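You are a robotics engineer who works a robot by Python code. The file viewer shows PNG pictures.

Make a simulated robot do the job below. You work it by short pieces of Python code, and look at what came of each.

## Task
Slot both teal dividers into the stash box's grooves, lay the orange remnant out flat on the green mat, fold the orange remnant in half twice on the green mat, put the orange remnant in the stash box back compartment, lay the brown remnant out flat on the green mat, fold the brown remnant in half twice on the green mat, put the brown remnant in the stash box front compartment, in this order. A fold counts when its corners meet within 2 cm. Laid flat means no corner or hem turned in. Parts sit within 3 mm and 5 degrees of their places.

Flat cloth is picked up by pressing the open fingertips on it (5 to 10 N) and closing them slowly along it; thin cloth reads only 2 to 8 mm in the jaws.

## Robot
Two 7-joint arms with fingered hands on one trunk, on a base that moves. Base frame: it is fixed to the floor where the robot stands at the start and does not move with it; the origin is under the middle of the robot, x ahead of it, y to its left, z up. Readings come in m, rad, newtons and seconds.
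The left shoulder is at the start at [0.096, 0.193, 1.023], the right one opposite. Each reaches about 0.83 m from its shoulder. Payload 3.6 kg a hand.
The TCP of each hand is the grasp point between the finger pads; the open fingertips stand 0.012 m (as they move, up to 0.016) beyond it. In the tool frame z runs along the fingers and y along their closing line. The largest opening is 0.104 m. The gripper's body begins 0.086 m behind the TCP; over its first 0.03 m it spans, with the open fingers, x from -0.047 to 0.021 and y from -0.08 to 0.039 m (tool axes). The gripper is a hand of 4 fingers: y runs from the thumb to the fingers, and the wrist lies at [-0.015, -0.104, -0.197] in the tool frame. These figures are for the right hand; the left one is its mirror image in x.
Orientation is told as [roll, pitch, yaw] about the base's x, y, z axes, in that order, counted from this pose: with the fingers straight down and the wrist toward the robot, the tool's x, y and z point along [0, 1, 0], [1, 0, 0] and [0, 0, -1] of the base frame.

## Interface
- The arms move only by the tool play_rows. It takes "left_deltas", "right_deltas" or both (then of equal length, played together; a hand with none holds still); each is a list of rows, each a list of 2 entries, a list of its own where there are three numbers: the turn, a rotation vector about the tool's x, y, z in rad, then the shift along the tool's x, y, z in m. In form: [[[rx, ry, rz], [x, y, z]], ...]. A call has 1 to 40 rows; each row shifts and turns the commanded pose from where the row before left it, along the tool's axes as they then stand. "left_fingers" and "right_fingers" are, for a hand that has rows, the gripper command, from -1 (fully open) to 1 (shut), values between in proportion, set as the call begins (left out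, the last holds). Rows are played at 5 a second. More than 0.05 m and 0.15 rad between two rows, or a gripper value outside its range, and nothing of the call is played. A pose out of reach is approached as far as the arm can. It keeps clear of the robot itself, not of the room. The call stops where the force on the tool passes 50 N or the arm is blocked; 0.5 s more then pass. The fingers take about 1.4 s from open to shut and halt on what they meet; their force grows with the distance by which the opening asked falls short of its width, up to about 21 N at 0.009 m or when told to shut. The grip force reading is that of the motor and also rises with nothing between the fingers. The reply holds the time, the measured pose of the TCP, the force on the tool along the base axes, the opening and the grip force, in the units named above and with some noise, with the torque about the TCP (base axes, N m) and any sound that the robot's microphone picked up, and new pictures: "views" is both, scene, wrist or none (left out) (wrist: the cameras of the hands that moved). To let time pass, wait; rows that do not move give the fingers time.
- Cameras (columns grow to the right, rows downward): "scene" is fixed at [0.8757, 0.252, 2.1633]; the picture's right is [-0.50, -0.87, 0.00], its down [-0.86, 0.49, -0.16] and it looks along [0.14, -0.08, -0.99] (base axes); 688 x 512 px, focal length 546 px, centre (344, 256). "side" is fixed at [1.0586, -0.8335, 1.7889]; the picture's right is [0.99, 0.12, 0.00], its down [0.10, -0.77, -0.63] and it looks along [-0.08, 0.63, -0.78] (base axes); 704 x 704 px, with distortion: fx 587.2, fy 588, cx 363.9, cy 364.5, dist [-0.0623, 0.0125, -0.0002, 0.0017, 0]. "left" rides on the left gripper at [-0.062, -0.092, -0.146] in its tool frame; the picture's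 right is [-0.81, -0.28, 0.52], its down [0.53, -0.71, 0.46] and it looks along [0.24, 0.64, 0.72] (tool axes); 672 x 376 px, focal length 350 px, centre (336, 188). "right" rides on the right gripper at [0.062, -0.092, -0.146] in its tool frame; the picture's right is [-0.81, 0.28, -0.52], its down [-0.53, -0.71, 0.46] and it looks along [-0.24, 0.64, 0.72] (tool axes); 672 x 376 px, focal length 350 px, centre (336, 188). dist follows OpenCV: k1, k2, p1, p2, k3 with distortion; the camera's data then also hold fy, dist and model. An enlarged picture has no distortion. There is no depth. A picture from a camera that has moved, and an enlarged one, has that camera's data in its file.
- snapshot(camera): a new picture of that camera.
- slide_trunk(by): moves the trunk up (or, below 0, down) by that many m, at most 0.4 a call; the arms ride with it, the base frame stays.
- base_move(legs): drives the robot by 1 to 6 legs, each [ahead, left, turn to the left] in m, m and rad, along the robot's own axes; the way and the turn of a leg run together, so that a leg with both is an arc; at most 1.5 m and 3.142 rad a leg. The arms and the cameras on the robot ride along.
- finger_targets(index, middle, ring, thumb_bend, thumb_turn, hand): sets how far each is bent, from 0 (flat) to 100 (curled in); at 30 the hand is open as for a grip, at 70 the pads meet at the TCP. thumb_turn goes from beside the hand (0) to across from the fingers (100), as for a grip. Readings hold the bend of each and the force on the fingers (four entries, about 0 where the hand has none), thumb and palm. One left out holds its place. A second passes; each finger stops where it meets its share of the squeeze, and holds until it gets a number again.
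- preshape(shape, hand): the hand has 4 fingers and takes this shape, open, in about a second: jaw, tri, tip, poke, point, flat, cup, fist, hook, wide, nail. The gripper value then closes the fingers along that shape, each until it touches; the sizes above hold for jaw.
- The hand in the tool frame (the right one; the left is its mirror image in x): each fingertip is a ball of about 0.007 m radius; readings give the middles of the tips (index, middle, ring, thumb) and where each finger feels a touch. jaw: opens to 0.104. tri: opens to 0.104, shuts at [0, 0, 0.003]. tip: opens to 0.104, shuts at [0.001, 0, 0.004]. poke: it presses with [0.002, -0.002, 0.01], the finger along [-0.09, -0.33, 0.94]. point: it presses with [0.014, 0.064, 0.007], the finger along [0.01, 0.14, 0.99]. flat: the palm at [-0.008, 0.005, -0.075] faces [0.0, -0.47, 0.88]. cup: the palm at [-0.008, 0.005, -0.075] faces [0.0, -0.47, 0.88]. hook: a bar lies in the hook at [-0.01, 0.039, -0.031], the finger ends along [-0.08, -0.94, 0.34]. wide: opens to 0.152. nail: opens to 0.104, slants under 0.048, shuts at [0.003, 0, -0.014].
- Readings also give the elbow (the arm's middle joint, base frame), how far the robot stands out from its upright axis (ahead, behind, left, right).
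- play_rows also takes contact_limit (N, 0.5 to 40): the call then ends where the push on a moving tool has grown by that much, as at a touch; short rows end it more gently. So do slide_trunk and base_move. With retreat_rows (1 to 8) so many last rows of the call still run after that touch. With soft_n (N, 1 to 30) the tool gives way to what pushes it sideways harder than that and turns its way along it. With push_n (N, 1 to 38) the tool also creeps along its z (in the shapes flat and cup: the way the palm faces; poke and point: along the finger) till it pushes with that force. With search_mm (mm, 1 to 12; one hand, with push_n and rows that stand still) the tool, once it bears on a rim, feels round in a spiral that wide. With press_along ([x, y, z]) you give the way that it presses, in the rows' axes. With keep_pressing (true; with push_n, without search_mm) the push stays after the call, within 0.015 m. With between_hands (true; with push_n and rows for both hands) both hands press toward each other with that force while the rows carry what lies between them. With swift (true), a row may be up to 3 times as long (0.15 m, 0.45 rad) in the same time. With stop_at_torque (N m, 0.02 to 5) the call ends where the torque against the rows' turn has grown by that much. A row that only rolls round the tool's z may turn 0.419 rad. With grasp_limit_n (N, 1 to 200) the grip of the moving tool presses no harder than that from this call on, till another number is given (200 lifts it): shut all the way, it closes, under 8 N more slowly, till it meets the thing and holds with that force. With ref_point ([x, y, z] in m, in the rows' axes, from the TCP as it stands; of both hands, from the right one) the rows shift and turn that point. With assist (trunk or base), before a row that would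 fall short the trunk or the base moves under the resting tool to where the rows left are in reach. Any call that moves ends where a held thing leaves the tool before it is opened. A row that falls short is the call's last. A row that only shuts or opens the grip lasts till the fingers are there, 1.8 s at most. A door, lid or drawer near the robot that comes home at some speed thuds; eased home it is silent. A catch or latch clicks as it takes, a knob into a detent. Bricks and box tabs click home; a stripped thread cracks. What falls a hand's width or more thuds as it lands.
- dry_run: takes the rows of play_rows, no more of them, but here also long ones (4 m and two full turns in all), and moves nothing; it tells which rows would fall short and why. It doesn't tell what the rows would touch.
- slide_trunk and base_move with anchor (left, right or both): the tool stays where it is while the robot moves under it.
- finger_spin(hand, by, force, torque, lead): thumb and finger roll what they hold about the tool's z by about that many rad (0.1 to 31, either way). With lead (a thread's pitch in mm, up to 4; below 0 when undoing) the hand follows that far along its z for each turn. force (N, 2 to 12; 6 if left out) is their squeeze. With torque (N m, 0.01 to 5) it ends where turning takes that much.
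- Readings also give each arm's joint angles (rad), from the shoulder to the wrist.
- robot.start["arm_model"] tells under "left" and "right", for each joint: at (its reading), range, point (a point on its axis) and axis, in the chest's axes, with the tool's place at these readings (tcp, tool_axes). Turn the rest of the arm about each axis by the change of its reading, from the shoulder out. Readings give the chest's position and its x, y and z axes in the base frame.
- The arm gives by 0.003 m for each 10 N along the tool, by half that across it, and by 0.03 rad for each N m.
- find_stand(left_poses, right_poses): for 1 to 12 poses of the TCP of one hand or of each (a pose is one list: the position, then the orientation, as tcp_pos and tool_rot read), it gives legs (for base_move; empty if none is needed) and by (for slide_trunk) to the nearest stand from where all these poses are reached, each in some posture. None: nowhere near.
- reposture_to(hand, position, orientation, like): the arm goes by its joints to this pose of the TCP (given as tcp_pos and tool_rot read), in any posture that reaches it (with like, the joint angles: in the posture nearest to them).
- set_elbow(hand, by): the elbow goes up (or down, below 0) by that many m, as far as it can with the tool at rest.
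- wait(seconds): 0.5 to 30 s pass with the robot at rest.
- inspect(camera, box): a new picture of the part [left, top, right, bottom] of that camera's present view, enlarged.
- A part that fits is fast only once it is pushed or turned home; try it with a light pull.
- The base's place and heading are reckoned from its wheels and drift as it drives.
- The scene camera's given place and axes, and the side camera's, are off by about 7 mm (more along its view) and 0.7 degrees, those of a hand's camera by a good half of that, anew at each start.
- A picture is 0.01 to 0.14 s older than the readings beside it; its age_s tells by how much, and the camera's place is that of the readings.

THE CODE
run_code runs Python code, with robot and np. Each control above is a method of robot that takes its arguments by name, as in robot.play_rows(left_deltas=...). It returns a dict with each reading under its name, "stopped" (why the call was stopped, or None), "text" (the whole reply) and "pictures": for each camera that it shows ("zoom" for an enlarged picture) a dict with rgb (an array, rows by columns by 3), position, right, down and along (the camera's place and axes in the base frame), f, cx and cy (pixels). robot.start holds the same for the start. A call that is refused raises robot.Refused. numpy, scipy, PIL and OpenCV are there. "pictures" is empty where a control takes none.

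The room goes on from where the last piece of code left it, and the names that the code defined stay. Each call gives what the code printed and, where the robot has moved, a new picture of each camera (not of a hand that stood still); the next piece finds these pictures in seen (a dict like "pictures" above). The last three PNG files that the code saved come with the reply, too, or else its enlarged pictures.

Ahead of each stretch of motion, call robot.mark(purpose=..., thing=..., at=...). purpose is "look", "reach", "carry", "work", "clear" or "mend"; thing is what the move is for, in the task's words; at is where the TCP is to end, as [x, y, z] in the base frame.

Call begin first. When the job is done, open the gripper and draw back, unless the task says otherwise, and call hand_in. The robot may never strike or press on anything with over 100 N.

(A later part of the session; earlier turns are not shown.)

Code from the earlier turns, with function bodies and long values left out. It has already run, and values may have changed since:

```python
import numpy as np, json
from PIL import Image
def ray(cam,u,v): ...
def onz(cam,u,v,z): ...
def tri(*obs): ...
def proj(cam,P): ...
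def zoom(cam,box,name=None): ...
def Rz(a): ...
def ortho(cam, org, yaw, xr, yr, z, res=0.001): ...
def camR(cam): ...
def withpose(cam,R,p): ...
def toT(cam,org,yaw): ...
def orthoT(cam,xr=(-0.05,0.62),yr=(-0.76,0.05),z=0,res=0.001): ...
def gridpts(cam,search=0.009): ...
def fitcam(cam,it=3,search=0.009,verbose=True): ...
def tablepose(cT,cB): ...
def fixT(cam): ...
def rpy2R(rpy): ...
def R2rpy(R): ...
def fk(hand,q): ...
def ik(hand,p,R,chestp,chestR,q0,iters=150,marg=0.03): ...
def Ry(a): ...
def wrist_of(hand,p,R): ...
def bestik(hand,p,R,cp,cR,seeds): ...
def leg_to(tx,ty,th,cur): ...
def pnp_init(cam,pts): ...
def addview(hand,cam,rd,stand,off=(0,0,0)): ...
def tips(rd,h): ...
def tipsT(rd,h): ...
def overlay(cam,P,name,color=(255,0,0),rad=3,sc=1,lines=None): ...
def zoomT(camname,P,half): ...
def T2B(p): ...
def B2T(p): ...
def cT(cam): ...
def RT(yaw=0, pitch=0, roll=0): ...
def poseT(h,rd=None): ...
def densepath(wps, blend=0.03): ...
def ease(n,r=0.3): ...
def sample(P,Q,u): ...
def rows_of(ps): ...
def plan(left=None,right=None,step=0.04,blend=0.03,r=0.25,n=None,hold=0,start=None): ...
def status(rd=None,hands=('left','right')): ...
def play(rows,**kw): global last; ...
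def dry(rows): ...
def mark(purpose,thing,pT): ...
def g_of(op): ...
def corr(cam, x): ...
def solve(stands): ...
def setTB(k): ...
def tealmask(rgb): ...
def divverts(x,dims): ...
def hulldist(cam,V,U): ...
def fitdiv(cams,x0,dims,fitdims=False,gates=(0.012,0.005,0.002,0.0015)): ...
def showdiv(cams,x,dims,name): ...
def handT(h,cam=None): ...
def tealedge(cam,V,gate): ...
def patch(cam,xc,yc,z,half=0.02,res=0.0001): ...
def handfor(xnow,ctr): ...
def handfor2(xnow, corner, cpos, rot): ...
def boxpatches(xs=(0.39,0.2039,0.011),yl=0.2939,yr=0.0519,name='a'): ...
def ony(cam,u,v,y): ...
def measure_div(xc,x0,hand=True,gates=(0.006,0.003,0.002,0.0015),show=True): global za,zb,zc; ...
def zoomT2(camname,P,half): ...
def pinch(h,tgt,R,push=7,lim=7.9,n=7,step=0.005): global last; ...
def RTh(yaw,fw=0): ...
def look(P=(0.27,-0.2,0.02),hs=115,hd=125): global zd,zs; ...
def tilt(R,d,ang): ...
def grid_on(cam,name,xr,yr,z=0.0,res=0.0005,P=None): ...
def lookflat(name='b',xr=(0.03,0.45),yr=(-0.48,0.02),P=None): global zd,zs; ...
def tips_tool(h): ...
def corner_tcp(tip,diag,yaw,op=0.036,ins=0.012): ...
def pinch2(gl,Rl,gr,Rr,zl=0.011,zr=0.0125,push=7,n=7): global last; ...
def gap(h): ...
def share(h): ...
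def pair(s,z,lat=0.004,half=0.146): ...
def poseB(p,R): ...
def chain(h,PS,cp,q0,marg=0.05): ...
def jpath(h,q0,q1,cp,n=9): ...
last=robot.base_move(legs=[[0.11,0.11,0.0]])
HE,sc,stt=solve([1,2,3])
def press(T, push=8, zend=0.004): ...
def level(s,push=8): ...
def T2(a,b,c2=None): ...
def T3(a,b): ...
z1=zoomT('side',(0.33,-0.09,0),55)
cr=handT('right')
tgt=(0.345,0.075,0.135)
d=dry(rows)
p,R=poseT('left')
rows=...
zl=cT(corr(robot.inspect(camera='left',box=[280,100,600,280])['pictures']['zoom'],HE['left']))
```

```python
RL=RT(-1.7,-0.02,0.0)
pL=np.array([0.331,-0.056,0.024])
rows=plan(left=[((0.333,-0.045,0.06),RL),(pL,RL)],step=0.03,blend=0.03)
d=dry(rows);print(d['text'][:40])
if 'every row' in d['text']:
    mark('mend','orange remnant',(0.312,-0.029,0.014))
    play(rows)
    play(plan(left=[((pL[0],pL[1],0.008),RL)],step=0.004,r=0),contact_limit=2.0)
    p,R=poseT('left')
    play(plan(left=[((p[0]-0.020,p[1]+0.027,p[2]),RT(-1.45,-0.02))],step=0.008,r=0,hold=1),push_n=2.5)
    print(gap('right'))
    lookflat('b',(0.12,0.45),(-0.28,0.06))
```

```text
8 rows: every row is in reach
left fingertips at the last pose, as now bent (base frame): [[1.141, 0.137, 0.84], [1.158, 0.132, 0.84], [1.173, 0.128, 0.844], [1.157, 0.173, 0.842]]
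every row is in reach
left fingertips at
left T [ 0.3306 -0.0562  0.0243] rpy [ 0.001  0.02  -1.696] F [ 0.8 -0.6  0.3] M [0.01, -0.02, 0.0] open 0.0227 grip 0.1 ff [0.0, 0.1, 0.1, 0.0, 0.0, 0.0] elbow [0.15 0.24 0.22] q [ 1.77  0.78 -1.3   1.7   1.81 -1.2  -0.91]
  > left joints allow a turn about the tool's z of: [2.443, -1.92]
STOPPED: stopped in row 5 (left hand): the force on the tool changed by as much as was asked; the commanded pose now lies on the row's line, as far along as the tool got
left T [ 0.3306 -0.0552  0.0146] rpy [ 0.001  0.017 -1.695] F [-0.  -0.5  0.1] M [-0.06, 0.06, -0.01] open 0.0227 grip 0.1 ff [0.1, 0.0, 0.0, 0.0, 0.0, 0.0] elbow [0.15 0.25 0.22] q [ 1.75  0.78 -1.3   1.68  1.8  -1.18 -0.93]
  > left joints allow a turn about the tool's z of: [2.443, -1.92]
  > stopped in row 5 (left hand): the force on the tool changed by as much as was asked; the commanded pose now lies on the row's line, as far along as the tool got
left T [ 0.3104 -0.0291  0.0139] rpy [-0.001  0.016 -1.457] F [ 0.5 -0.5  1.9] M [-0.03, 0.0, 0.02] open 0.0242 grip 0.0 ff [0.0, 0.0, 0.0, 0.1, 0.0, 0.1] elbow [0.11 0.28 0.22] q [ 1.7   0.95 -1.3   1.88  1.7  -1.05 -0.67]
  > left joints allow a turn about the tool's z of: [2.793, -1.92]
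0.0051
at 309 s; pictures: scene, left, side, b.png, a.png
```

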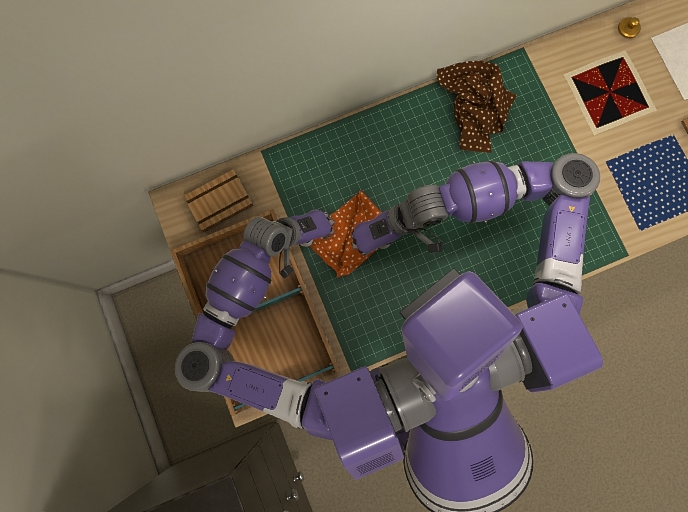

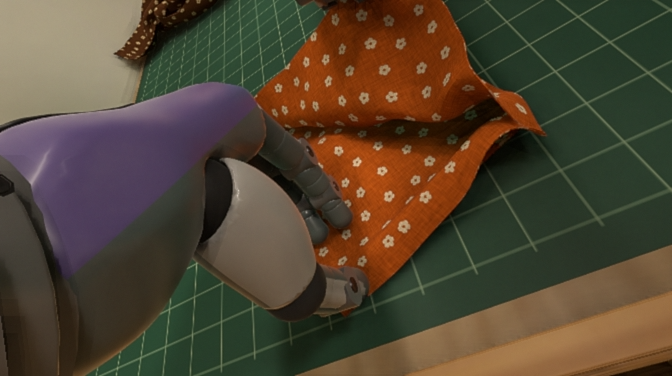

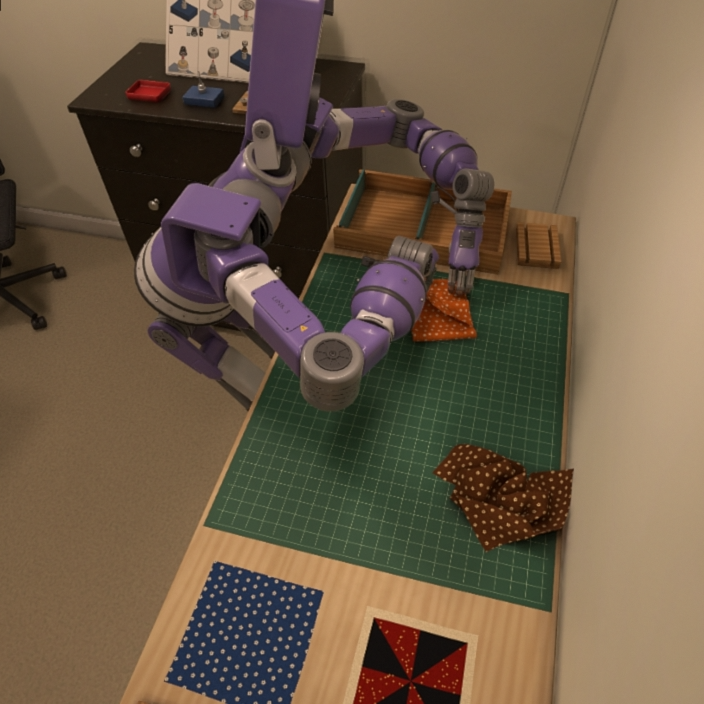

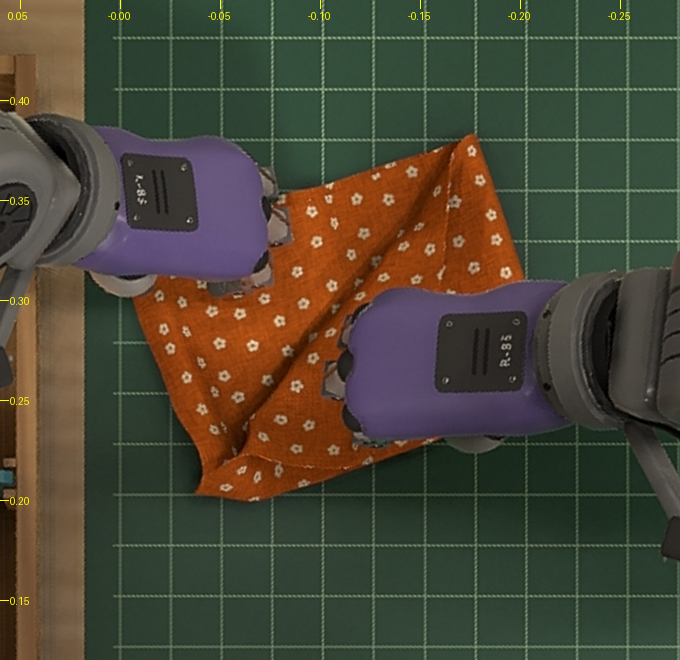

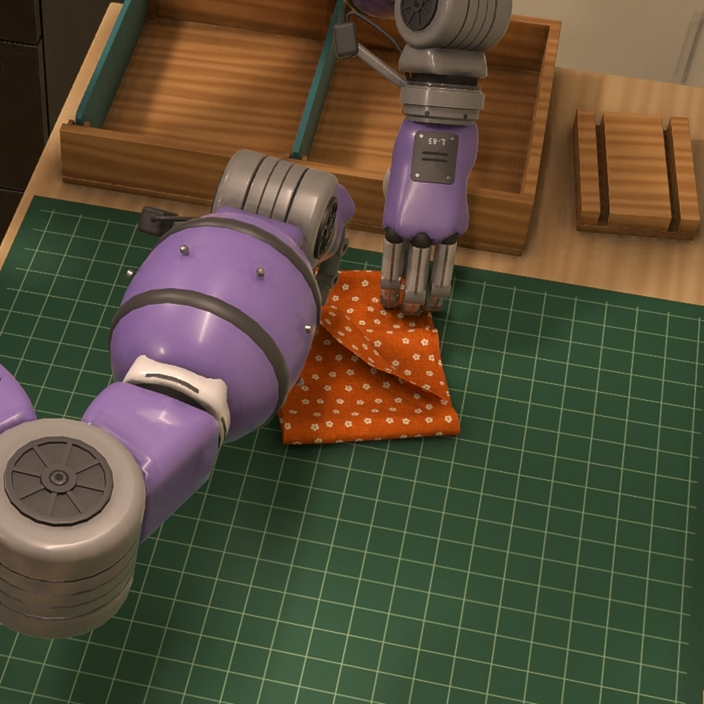

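```python
p,R=poseT('left')
tgt=(0.305,0.095,0.125)
rows=plan(left=[((p[0],p[1]+0.002,0.06),R),((0.306,0.03,0.12),RT(-1.3,0.1)),(tgt,RT(-1.15,0.15))],step=0.03,blend=0.03)
d=dry(rows);print(d['text'][:40])
if 'every row' in d['text']:
    mark('clear','orange remnant',tgt)
    play(rows)
    lookflat('b',(0.12,0.45),(-0.28,0.06))
    zl=cT(corr(robot.inspect(camera='left',box=[360,140,672,316])['pictures']['zoom'],HE['left']))
    Image.fromarray(zl['rgb']).save('l.png')
    print(gap('right'))
```

```text
8 rows: every row is in reach
left fingertips at the last pose, as now bent (base frame): [[1.146, 0.286, 0.944], [1.162, 0.291, 0.944], [1.177, 0.296, 0.948], [1.14, 0.325, 0.939]]
every row is in reach
left fingertips at
left T [0.3067 0.0956 0.1263] rpy [ 0.003 -0.146 -1.15 ] F [ 0.6 -0.3  0. ] M [-0.01, 0.03, -0.01] open 0.0239 grip 0.0 ff [0.1, 0.1, 0.0, 0.0, 0.0, 0.1] elbow [0.   0.34 0.27] q [ 1.69  1.38 -1.05  1.94  2.02 -1.05 -0.72]
  > left joints allow a turn about the tool's z of: [2.618, -3.142]
0.0051
at 311 s; pictures: scene, left, side, b.png, a.png, l.png
```

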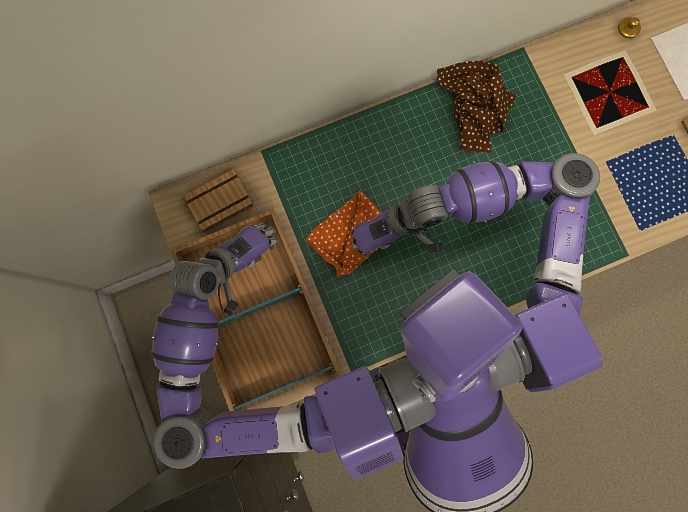

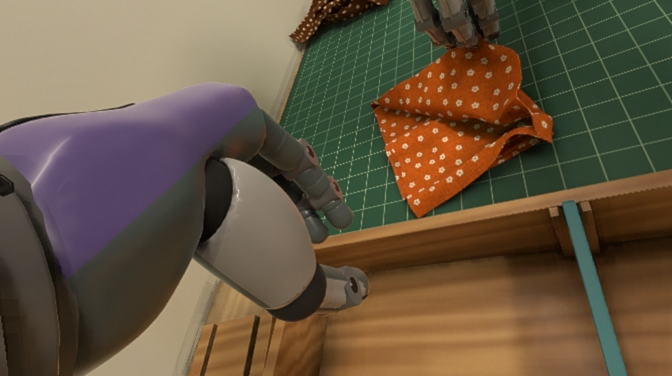

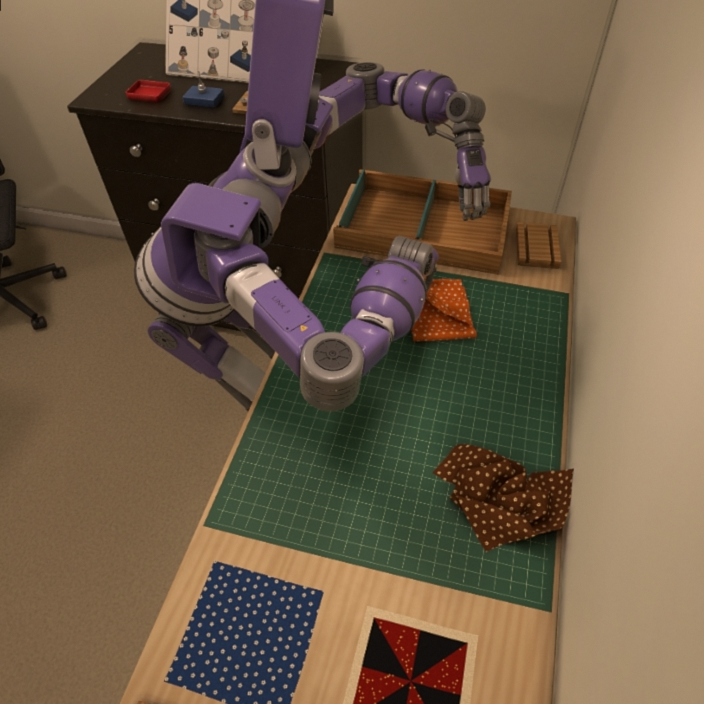

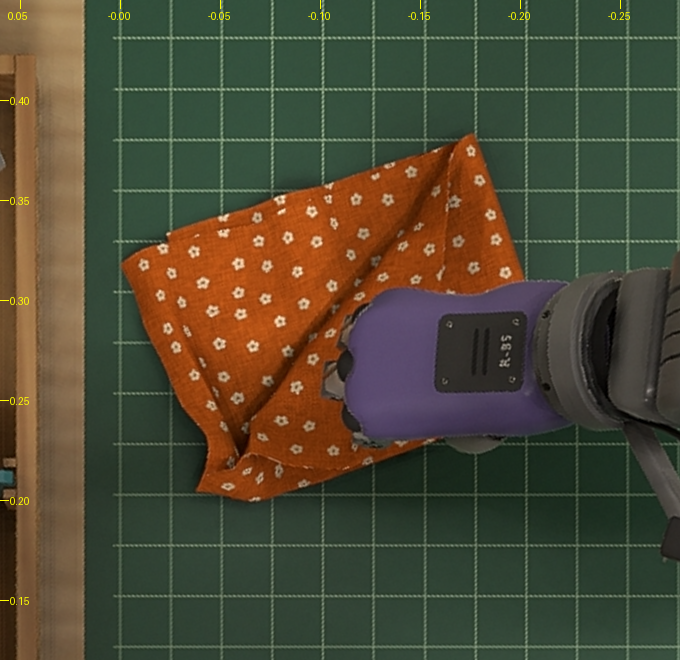

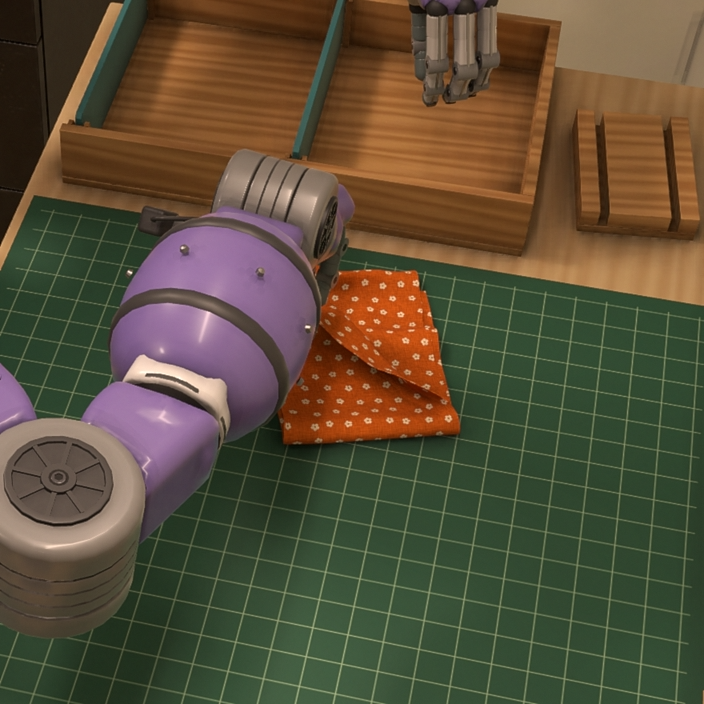

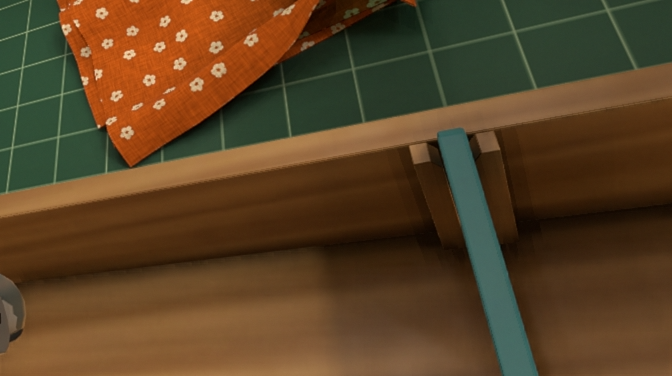

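```python
tgt=(0.306,-0.020,0.028)
rows=plan(right=[((0.262,-0.082,0.080),RT(1.45,0.1)),(tgt,RT(1.35,0.05))],step=0.014,blend=0.03)
d=dry(rows);print(d['text'][:40])
if 'every row' in d['text']:
    mark('work','orange remnant',tgt)
    play(rows)
    print(gap('right'))
    lookflat('b',(0.12,0.45),(-0.28,0.06))
    zl=cT(corr(robot.inspect(camera='left',box=[330,80,600,231])['pictures']['zoom'],HE['left']))
    zr=cT(corr(robot.inspect(camera='right',box=[170,150,500,335])['pictures']['zoom'],HE['right']))
    Image.fromarray(np.vstack([zl['rgb'],zr['rgb']])).save('l.png')
```

```text
13 rows: every row is in reach
right fingertips at the last pose, as now bent (base frame): [[1.128, 0.197, 0.844], [1.144, 0.19, 0.842], [1.159, 0.182, 0.847], [1.133, 0.189, 0.845]]
every row is in reach
right fingertips a
right T [ 0.3071 -0.0182  0.0288] rpy [-0.002 -0.046  1.353] F [-0.5  0.  -0.1] M [0.01, 0.01, -0.04] open 0.0002 grip 10.4 ff [0.0, 0.0, 0.0, 0.0, 0.0, 0.0] elbow [ 0.22 -0.41  0.24] q [ 1.94  0.32 -1.6   1.72  1.33 -0.83  0.09]
  > right joints allow a turn about the tool's z of: [2.443, -1.92]
0.0051
at 314 s; pictures: scene, right, side, b.png, a.png, l.png
```

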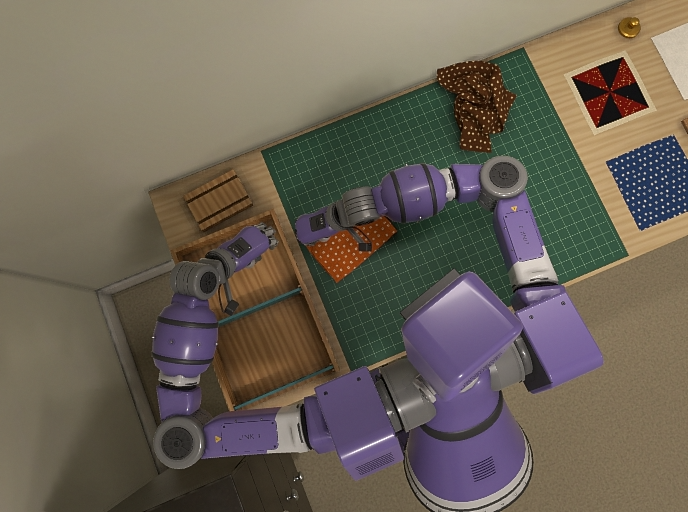

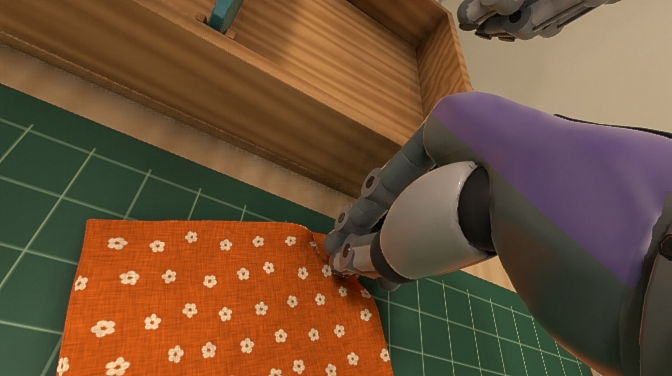

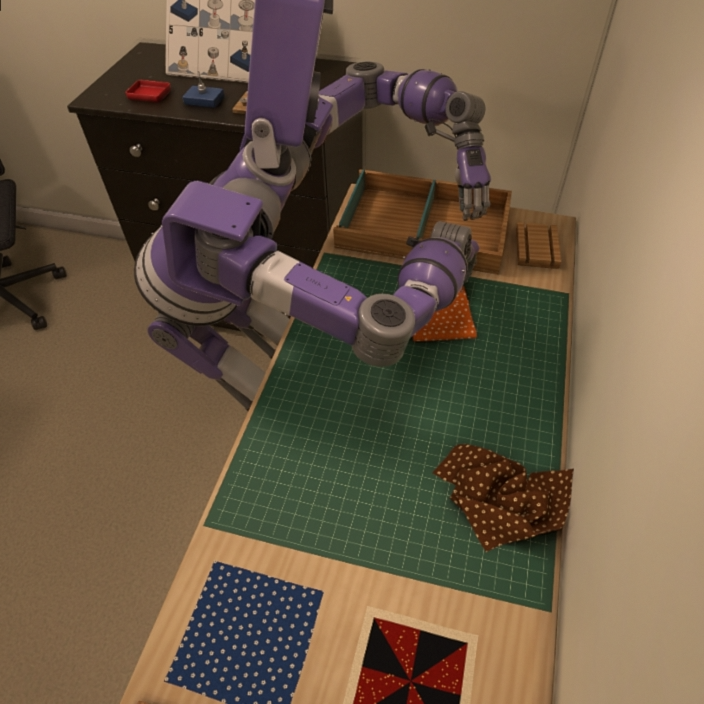

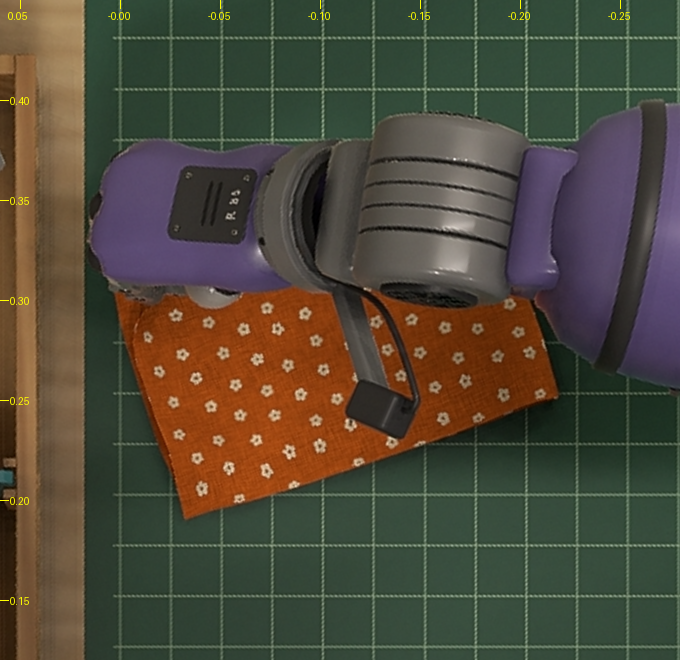

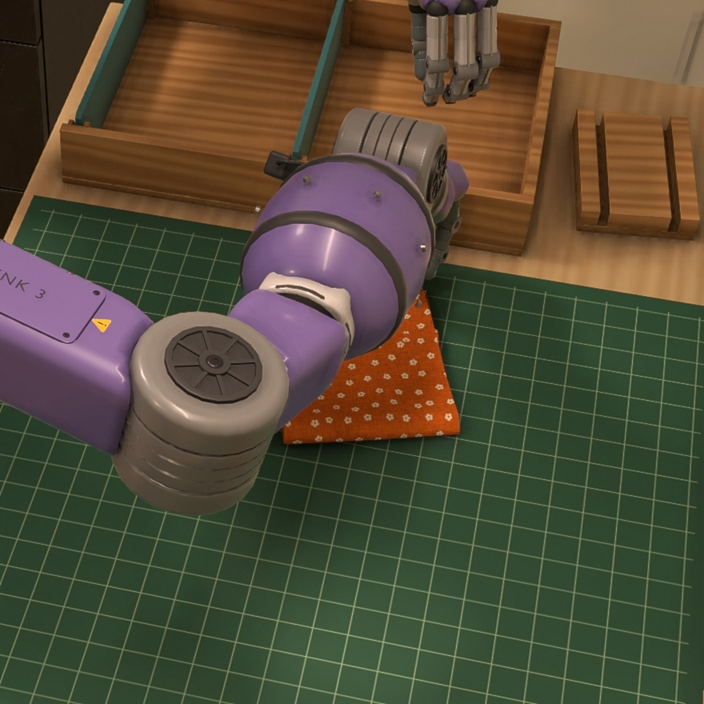

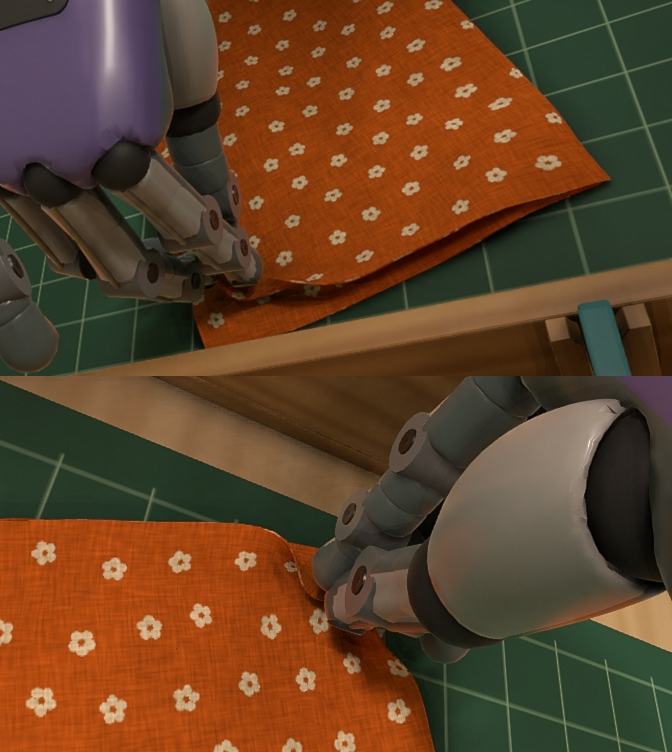

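```python
p,R=poseT('right')
mark('clear','orange remnant',(0.34,-0.20,0.12))
play(plan(right=[((p[0]+0.004,p[1]+0.012,p[2]+0.002),RT(1.35,0.05))],n=4,r=0),right_fingers=g_of(0.028))
zr=cT(corr(robot.inspect(camera='right',box=[170,150,500,335])['pictures']['zoom'],HE['right']))
zl=cT(corr(robot.inspect(camera='left',box=[330,80,600,231])['pictures']['zoom'],HE['left']))
Image.fromarray(np.vstack([zl['rgb'],zr['rgb']])).save('l.png')
```

```text
right T [ 0.3096 -0.0079  0.0307] rpy [-0.    -0.05   1.346] F [-0.5 -0.7  0.3] M [0.05, -0.04, -0.04] open 0.0303 grip 0.0 ff [0.0, 0.9, 0.0, 0.1, 0.1, 0.0] elbow [ 0.23 -0.4   0.24] q [ 1.94  0.28 -1.59  1.68  1.33 -0.83  0.09]
  > right_touch: [-, [-0.0103, 0.0535, -0.0265], -, -]
  > right joints allow a turn about the tool's z of: [2.443, -1.745]
at 315 s; pictures: scene, right, side, l.png
```

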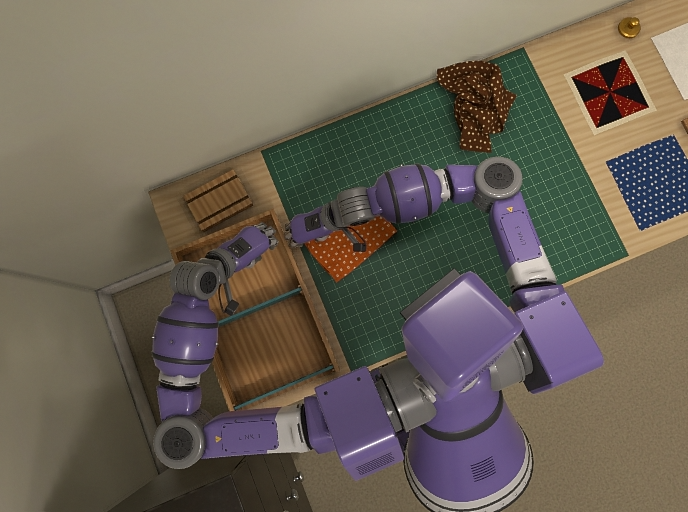

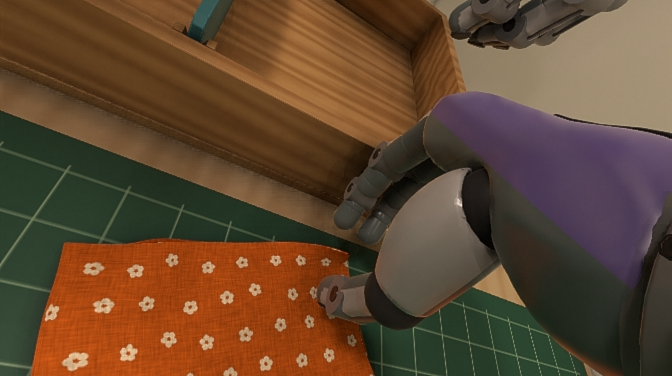

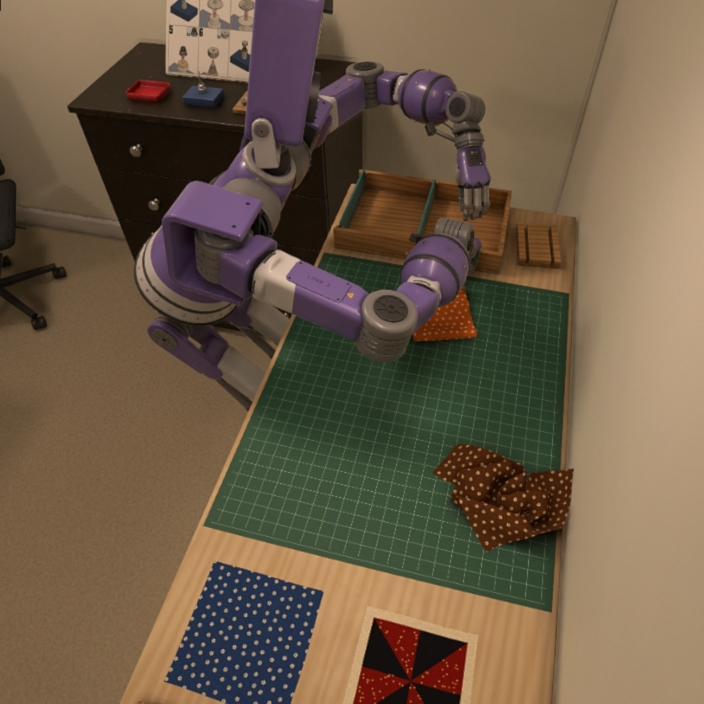

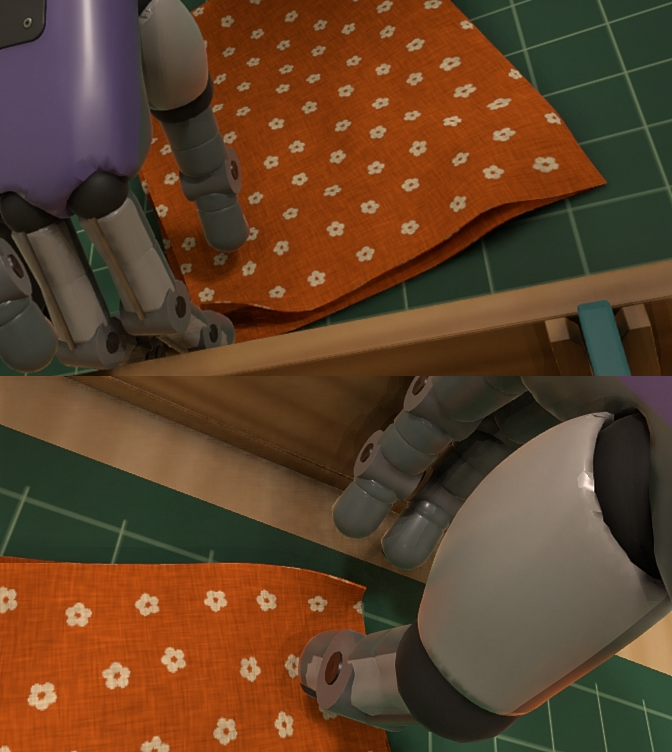

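```python
p,R=poseT('right')
tgt=(0.36,-0.235,0.10)
rows=plan(right=[((p[0]+0.002,p[1]-0.012,0.06),R),((0.33,-0.10,0.10),RT(1.5,0.15)),(tgt,RT(1.6,0.25))],step=0.035,blend=0.03)
d=dry(rows);print(d['text'][:40])
if 'every row' in d['text']:
    mark('clear','orange remnant',tgt)
    play(rows)
    lookflat('b',(0.12,0.45),(-0.28,0.06))
    zr=cT(corr(robot.inspect(camera='right',box=[120,60,440,239])['pictures']['zoom'],HE['right']))
    zl=cT(corr(robot.inspect(camera='left',box=[330,80,600,231])['pictures']['zoom'],HE['left']))
    Image.fromarray(np.vstack([zl['rgb'],zr['rgb']])).save('l.png')
```

```text
10 rows: every row is in reach
right fingertips at the last pose, as now bent (base frame): [[1.156, -0.006, 0.92], [1.173, -0.008, 0.921], [1.189, -0.009, 0.923], [1.158, -0.048, 0.91]]
every row is in reach
right fingertips a
right T [ 0.3606 -0.2349  0.0997] rpy [-0.001 -0.253  1.598] F [-0.4 -0.6 -0.2] M [0.0, -0.01, 0.0] open 0.0299 grip 0.0 ff [0.1, 0.0, 0.1, 0.0, 0.0, 0.1] elbow [ 0.15 -0.55  0.24] q [ 1.83  0.84 -1.26  1.6   2.11 -1.11 -1.01]
  > right joints allow a turn about the tool's z of: [3.491, -2.269]
at 317 s; pictures: scene, right, side, b.png, a.png, l.png
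```

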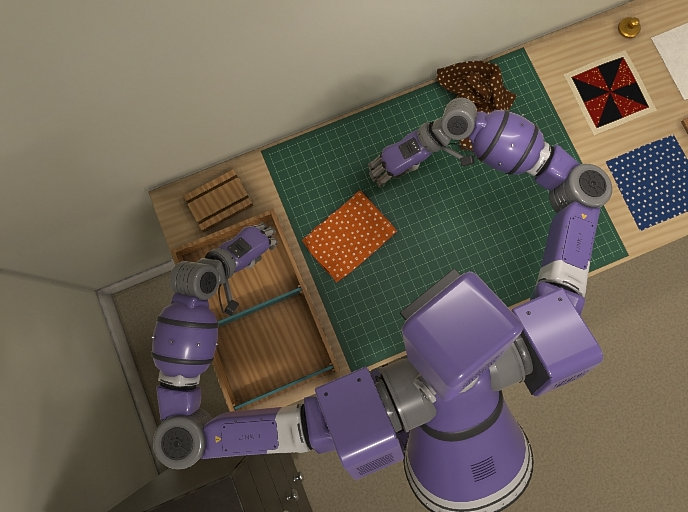

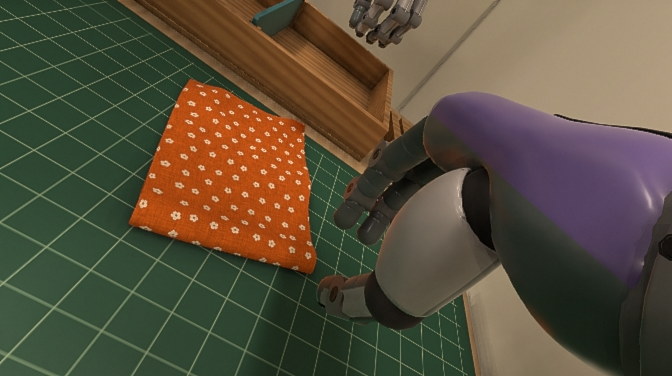

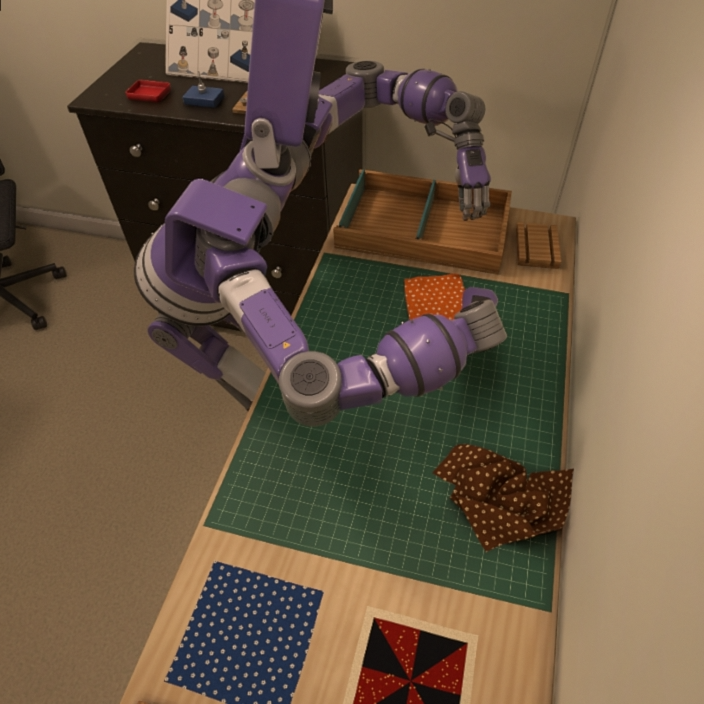

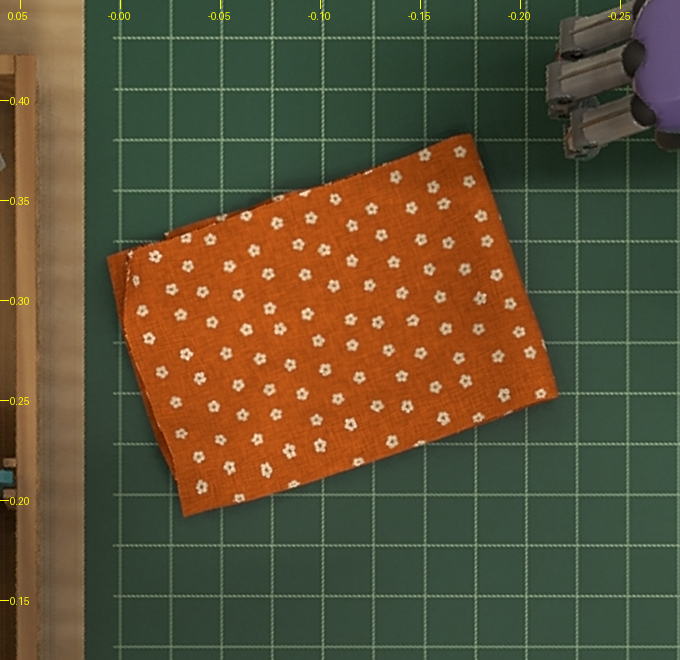

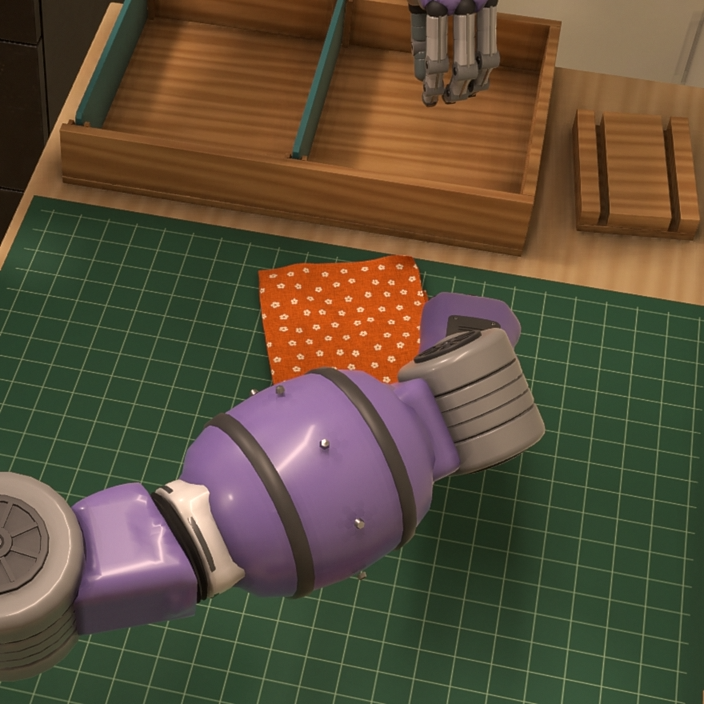

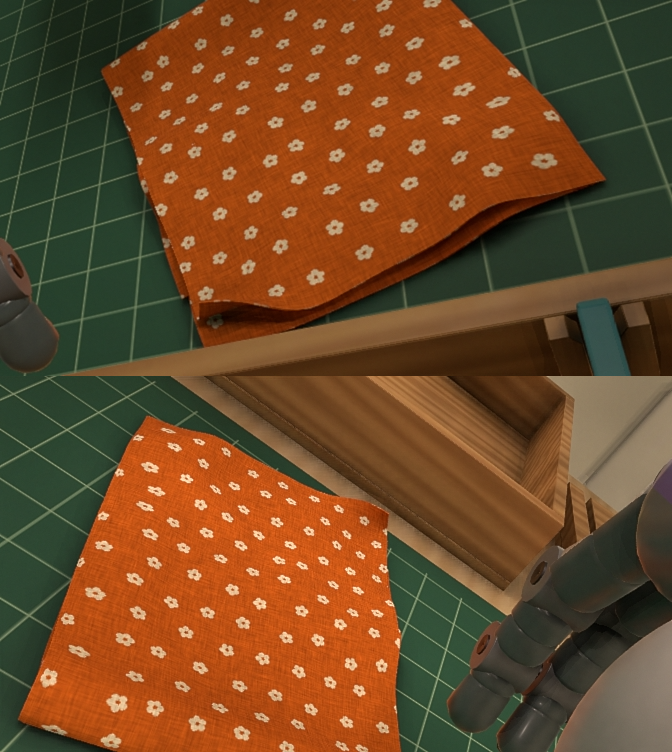

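```python
yawH=np.radians(16.2);vH=np.array([np.cos(yawH),np.sin(yawH)]);uH=np.array([-vH[1],vH[0]])
gL=np.array([0.2565,-0.013])-0.015*uH
RL=RT(yawH,0.0)
rows=plan(left=[((0.272,0.01,0.125),RT(-0.35,0.08)),((gL[0],gL[1],0.08),RT(0.15,0.02)),((gL[0],gL[1],0.034),RL)],right=[((0.36,-0.40,0.12),RT(1.55,0.3))],step=0.025,blend=0.03)
d=dry(rows);print(d['text'][:600])
```

```text
24 rows: left hand would fall short: row 14, 15, 16, 17, 19 (row 14: joint 4 at its end (1 is at the shoulder); short by 0.003 m and 0.035 rad; another posture of the arm reaches the last pose; with assist the robot looks for a place from which the rows are in reach)
left fingertips at the last pose, as now bent (base frame): [[1.105, 0.187, 0.849], [1.102, 0.204, 0.849], [1.099, 0.22, 0.853], [1.065, 0.187, 0.851]]
right fingertips at the last pose, as now bent (base frame): [[1.136, -0.17, 0.941], [1.153, -0.172, 0.941], [1.168, -0.174, 0.944], [1.136, -0.212, 0.929]]
left hand would fall short: row 14, 15, 16, 17, 19 (row 14: joint 4 at its end (1 is at the shoulder); short by 0.003 m and 0.035 rad; another posture of the arm reaches the last pose; with assist the robot looks for a place from which the rows are in reach)
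left fingertips at the last pose, as now bent (base frame): [[1.105, 0.187, 0.849], [1.102, 0.204, 0.849], [1.099, 0.22, 0.853], [1.065, 0.187, 0.851]]
right fingertips at the last pose, as now bent (base frame): [[1.136, -0.17, 0.941], [1.153, -0.172, 0.941], [1.168, -0.174, 0.944], [1.136, -0.212, 0.929]]
at 317 s; pictures: scene, side
```

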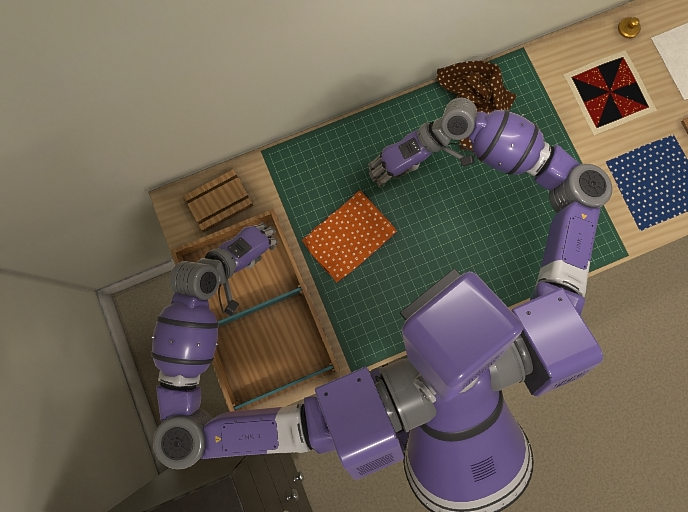

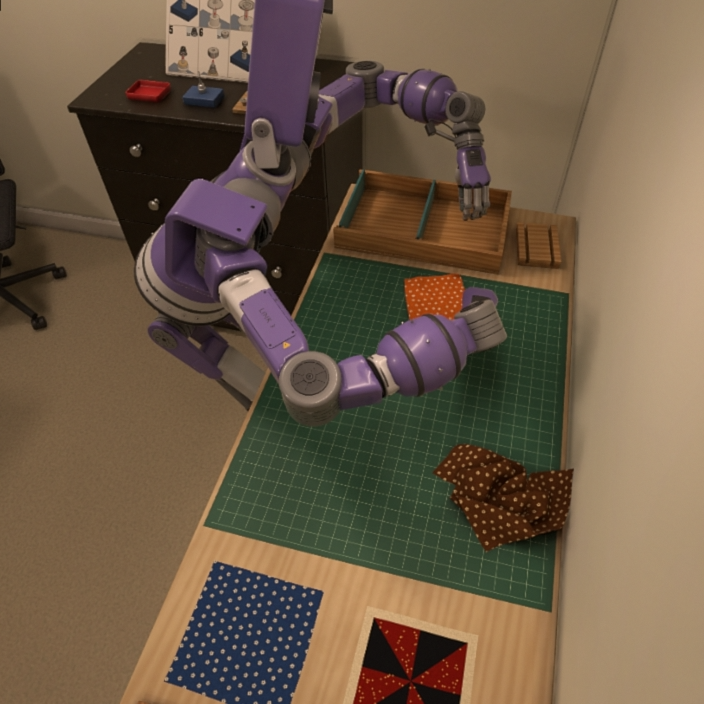

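```python
rows=plan(left=[((0.30,0.01,0.12),RT(-0.4,0.08)),((0.285,-0.02,0.07),RT(0.1,0.02)),((gL[0],gL[1],0.032),RL)],right=[((0.36,-0.40,0.12),RT(1.55,0.3))],step=0.025,blend=0.03)
d=dry(rows);print(d['text'][:300])
def SP(s,z): # s: from the flap's present pinch point toward the right
    q=gL-s*uH;return (q[0],q[1],z)
rows2=plan(left=[((0.30,0.01,0.12),RT(-0.4,0.08)),((0.285,-0.02,0.07),RT(0.1,0.02)),((gL[0],gL[1],0.032),RL),(SP(0,0.012),RL),(SP(0.15,0.16),RL),(SP(0.215,0.165),RL),(SP(0.06,0.025),RL),(SP(0.025,0.015),RL)],step=0.03,blend=0.02)
print(len(rows2['left_deltas']))
d=dry(rows2);print(d['text'][:300])
```

```text
24 rows: every row is in reach
left fingertips at the last pose, as now bent (base frame): [[1.105, 0.187, 0.848], [1.102, 0.204, 0.848], [1.099, 0.22, 0.852], [1.065, 0.187, 0.849]]
right fingertips at the last pose, as now bent (base frame): [[1.136, -0.17, 0.941], [1.153, -0.172, 0.941], [1.168, -0.174, 0.944], [1.136, -0.212, 0.929]]
every row is in reach
left fingertips at the last pose, as now bent (base frame): [[1.105, 0.187, 0.848], [1.102, 0.204, 0.848], [1.099, 0.22, 0.852], [1.065, 0.187, 0.849]]
right fingertips at the last pose, as now bent (base frame): [[1.136, -0.17, 0.941], [1.153, -0.172, 0.941], [1.168, -0.174, 0
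42
Traceback (most recent call last):
  File "code177", line 7, in <module>
    d=dry(rows2);print(d['text'][:300])
  File "code15", line 72, in dry
    d=robot.dry_run(**rows);print(len(list(rows.values())[0]),'rows:',d['text']);return d
Refused: the rows must be a list of 1 to 40 entries
at 317 s; pictures: scene, side
```

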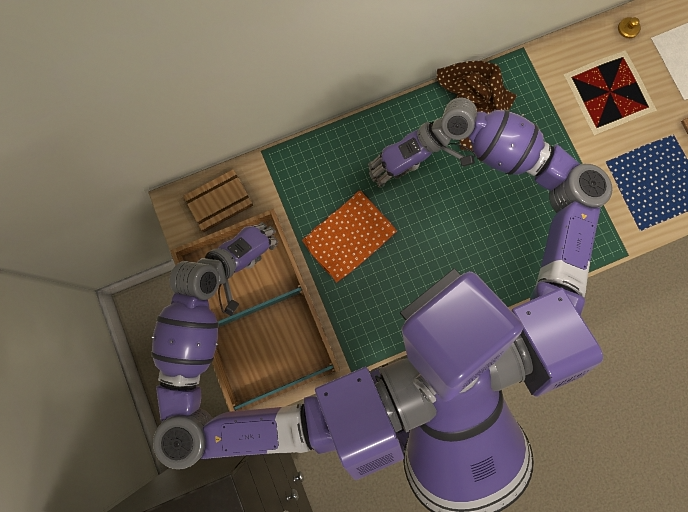

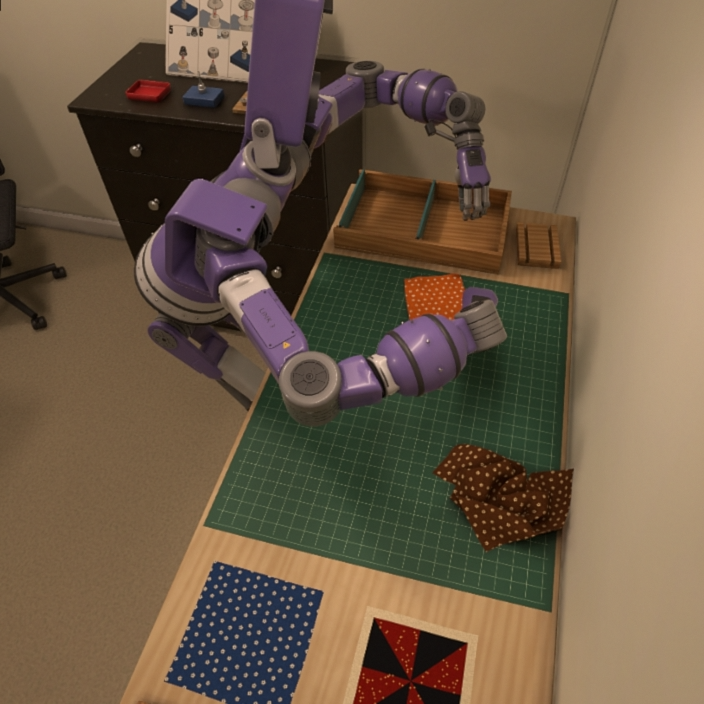

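```python
rows2=plan(left=[((0.30,0.01,0.12),RT(-0.4,0.08)),((0.285,-0.02,0.07),RT(0.1,0.02)),((gL[0],gL[1],0.032),RL),(SP(0,0.012),RL),(SP(0.15,0.16),RL),(SP(0.215,0.165),RL),(SP(0.06,0.025),RL),(SP(0.025,0.015),RL)],step=0.036,blend=0.02)
d=robot.dry_run(**rows2);print(d['text'].split('\n')[0])
if 'every row' in d['text']:
    mark('reach','orange remnant',(gL[0],gL[1],0.032))
    play(rows,left_fingers=g_of(0.086))
    P=tipsT(last,'left');print(P)
    lookflat('b',(0.12,0.45),(-0.28,0.06),P=P)
    cl=handT('left');grid_on(cl,'c',(0.16,0.38),(-0.14,0.06),0.006,res=0.0003,P=P)
```

```text
every row is in reach
left T [ 0.2586 -0.0279  0.0327] rpy [-0.003 -0.004  0.283] F [ 0.4 -0.8  0.7] M [-0.01, -0.02, 0.0] open 0.0879 grip 0.0 ff [0.0, 0.0, 0.0, 0.0, 0.1, 0.0] elbow [0.14 0.24 0.19] q [ 1.64  0.79 -1.36  2.46  0.6  -1.9   1.73]
right T [ 0.3602 -0.4005  0.1179] rpy [ 0.004 -0.294  1.556] F [ 0.2 -0.3  0.7] M [-0.01, -0.02, 0.01] open 0.0299 grip 0.1 ff [0.1, 0.1, 0.0, 0.0, 0.1, 0.0] elbow [ 0.09 -0.61  0.25] q [ 1.8   1.08 -1.15  1.39  2.3  -1.4  -1.31]
  > left joints allow a turn about the tool's z of: [4.712, -1.047]
  > right joints allow a turn about the tool's z of: [4.014, -1.745]
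[[ 0.3084 -0.0194  0.0287]
 [ 0.3036 -0.0031  0.0288]
 [ 0.2985  0.0132  0.0322]
 [ 0.2101 -0.0421  0.0293]]
at 322 s; pictures: scene, right, left, side, b.png, a.png, c.png
```

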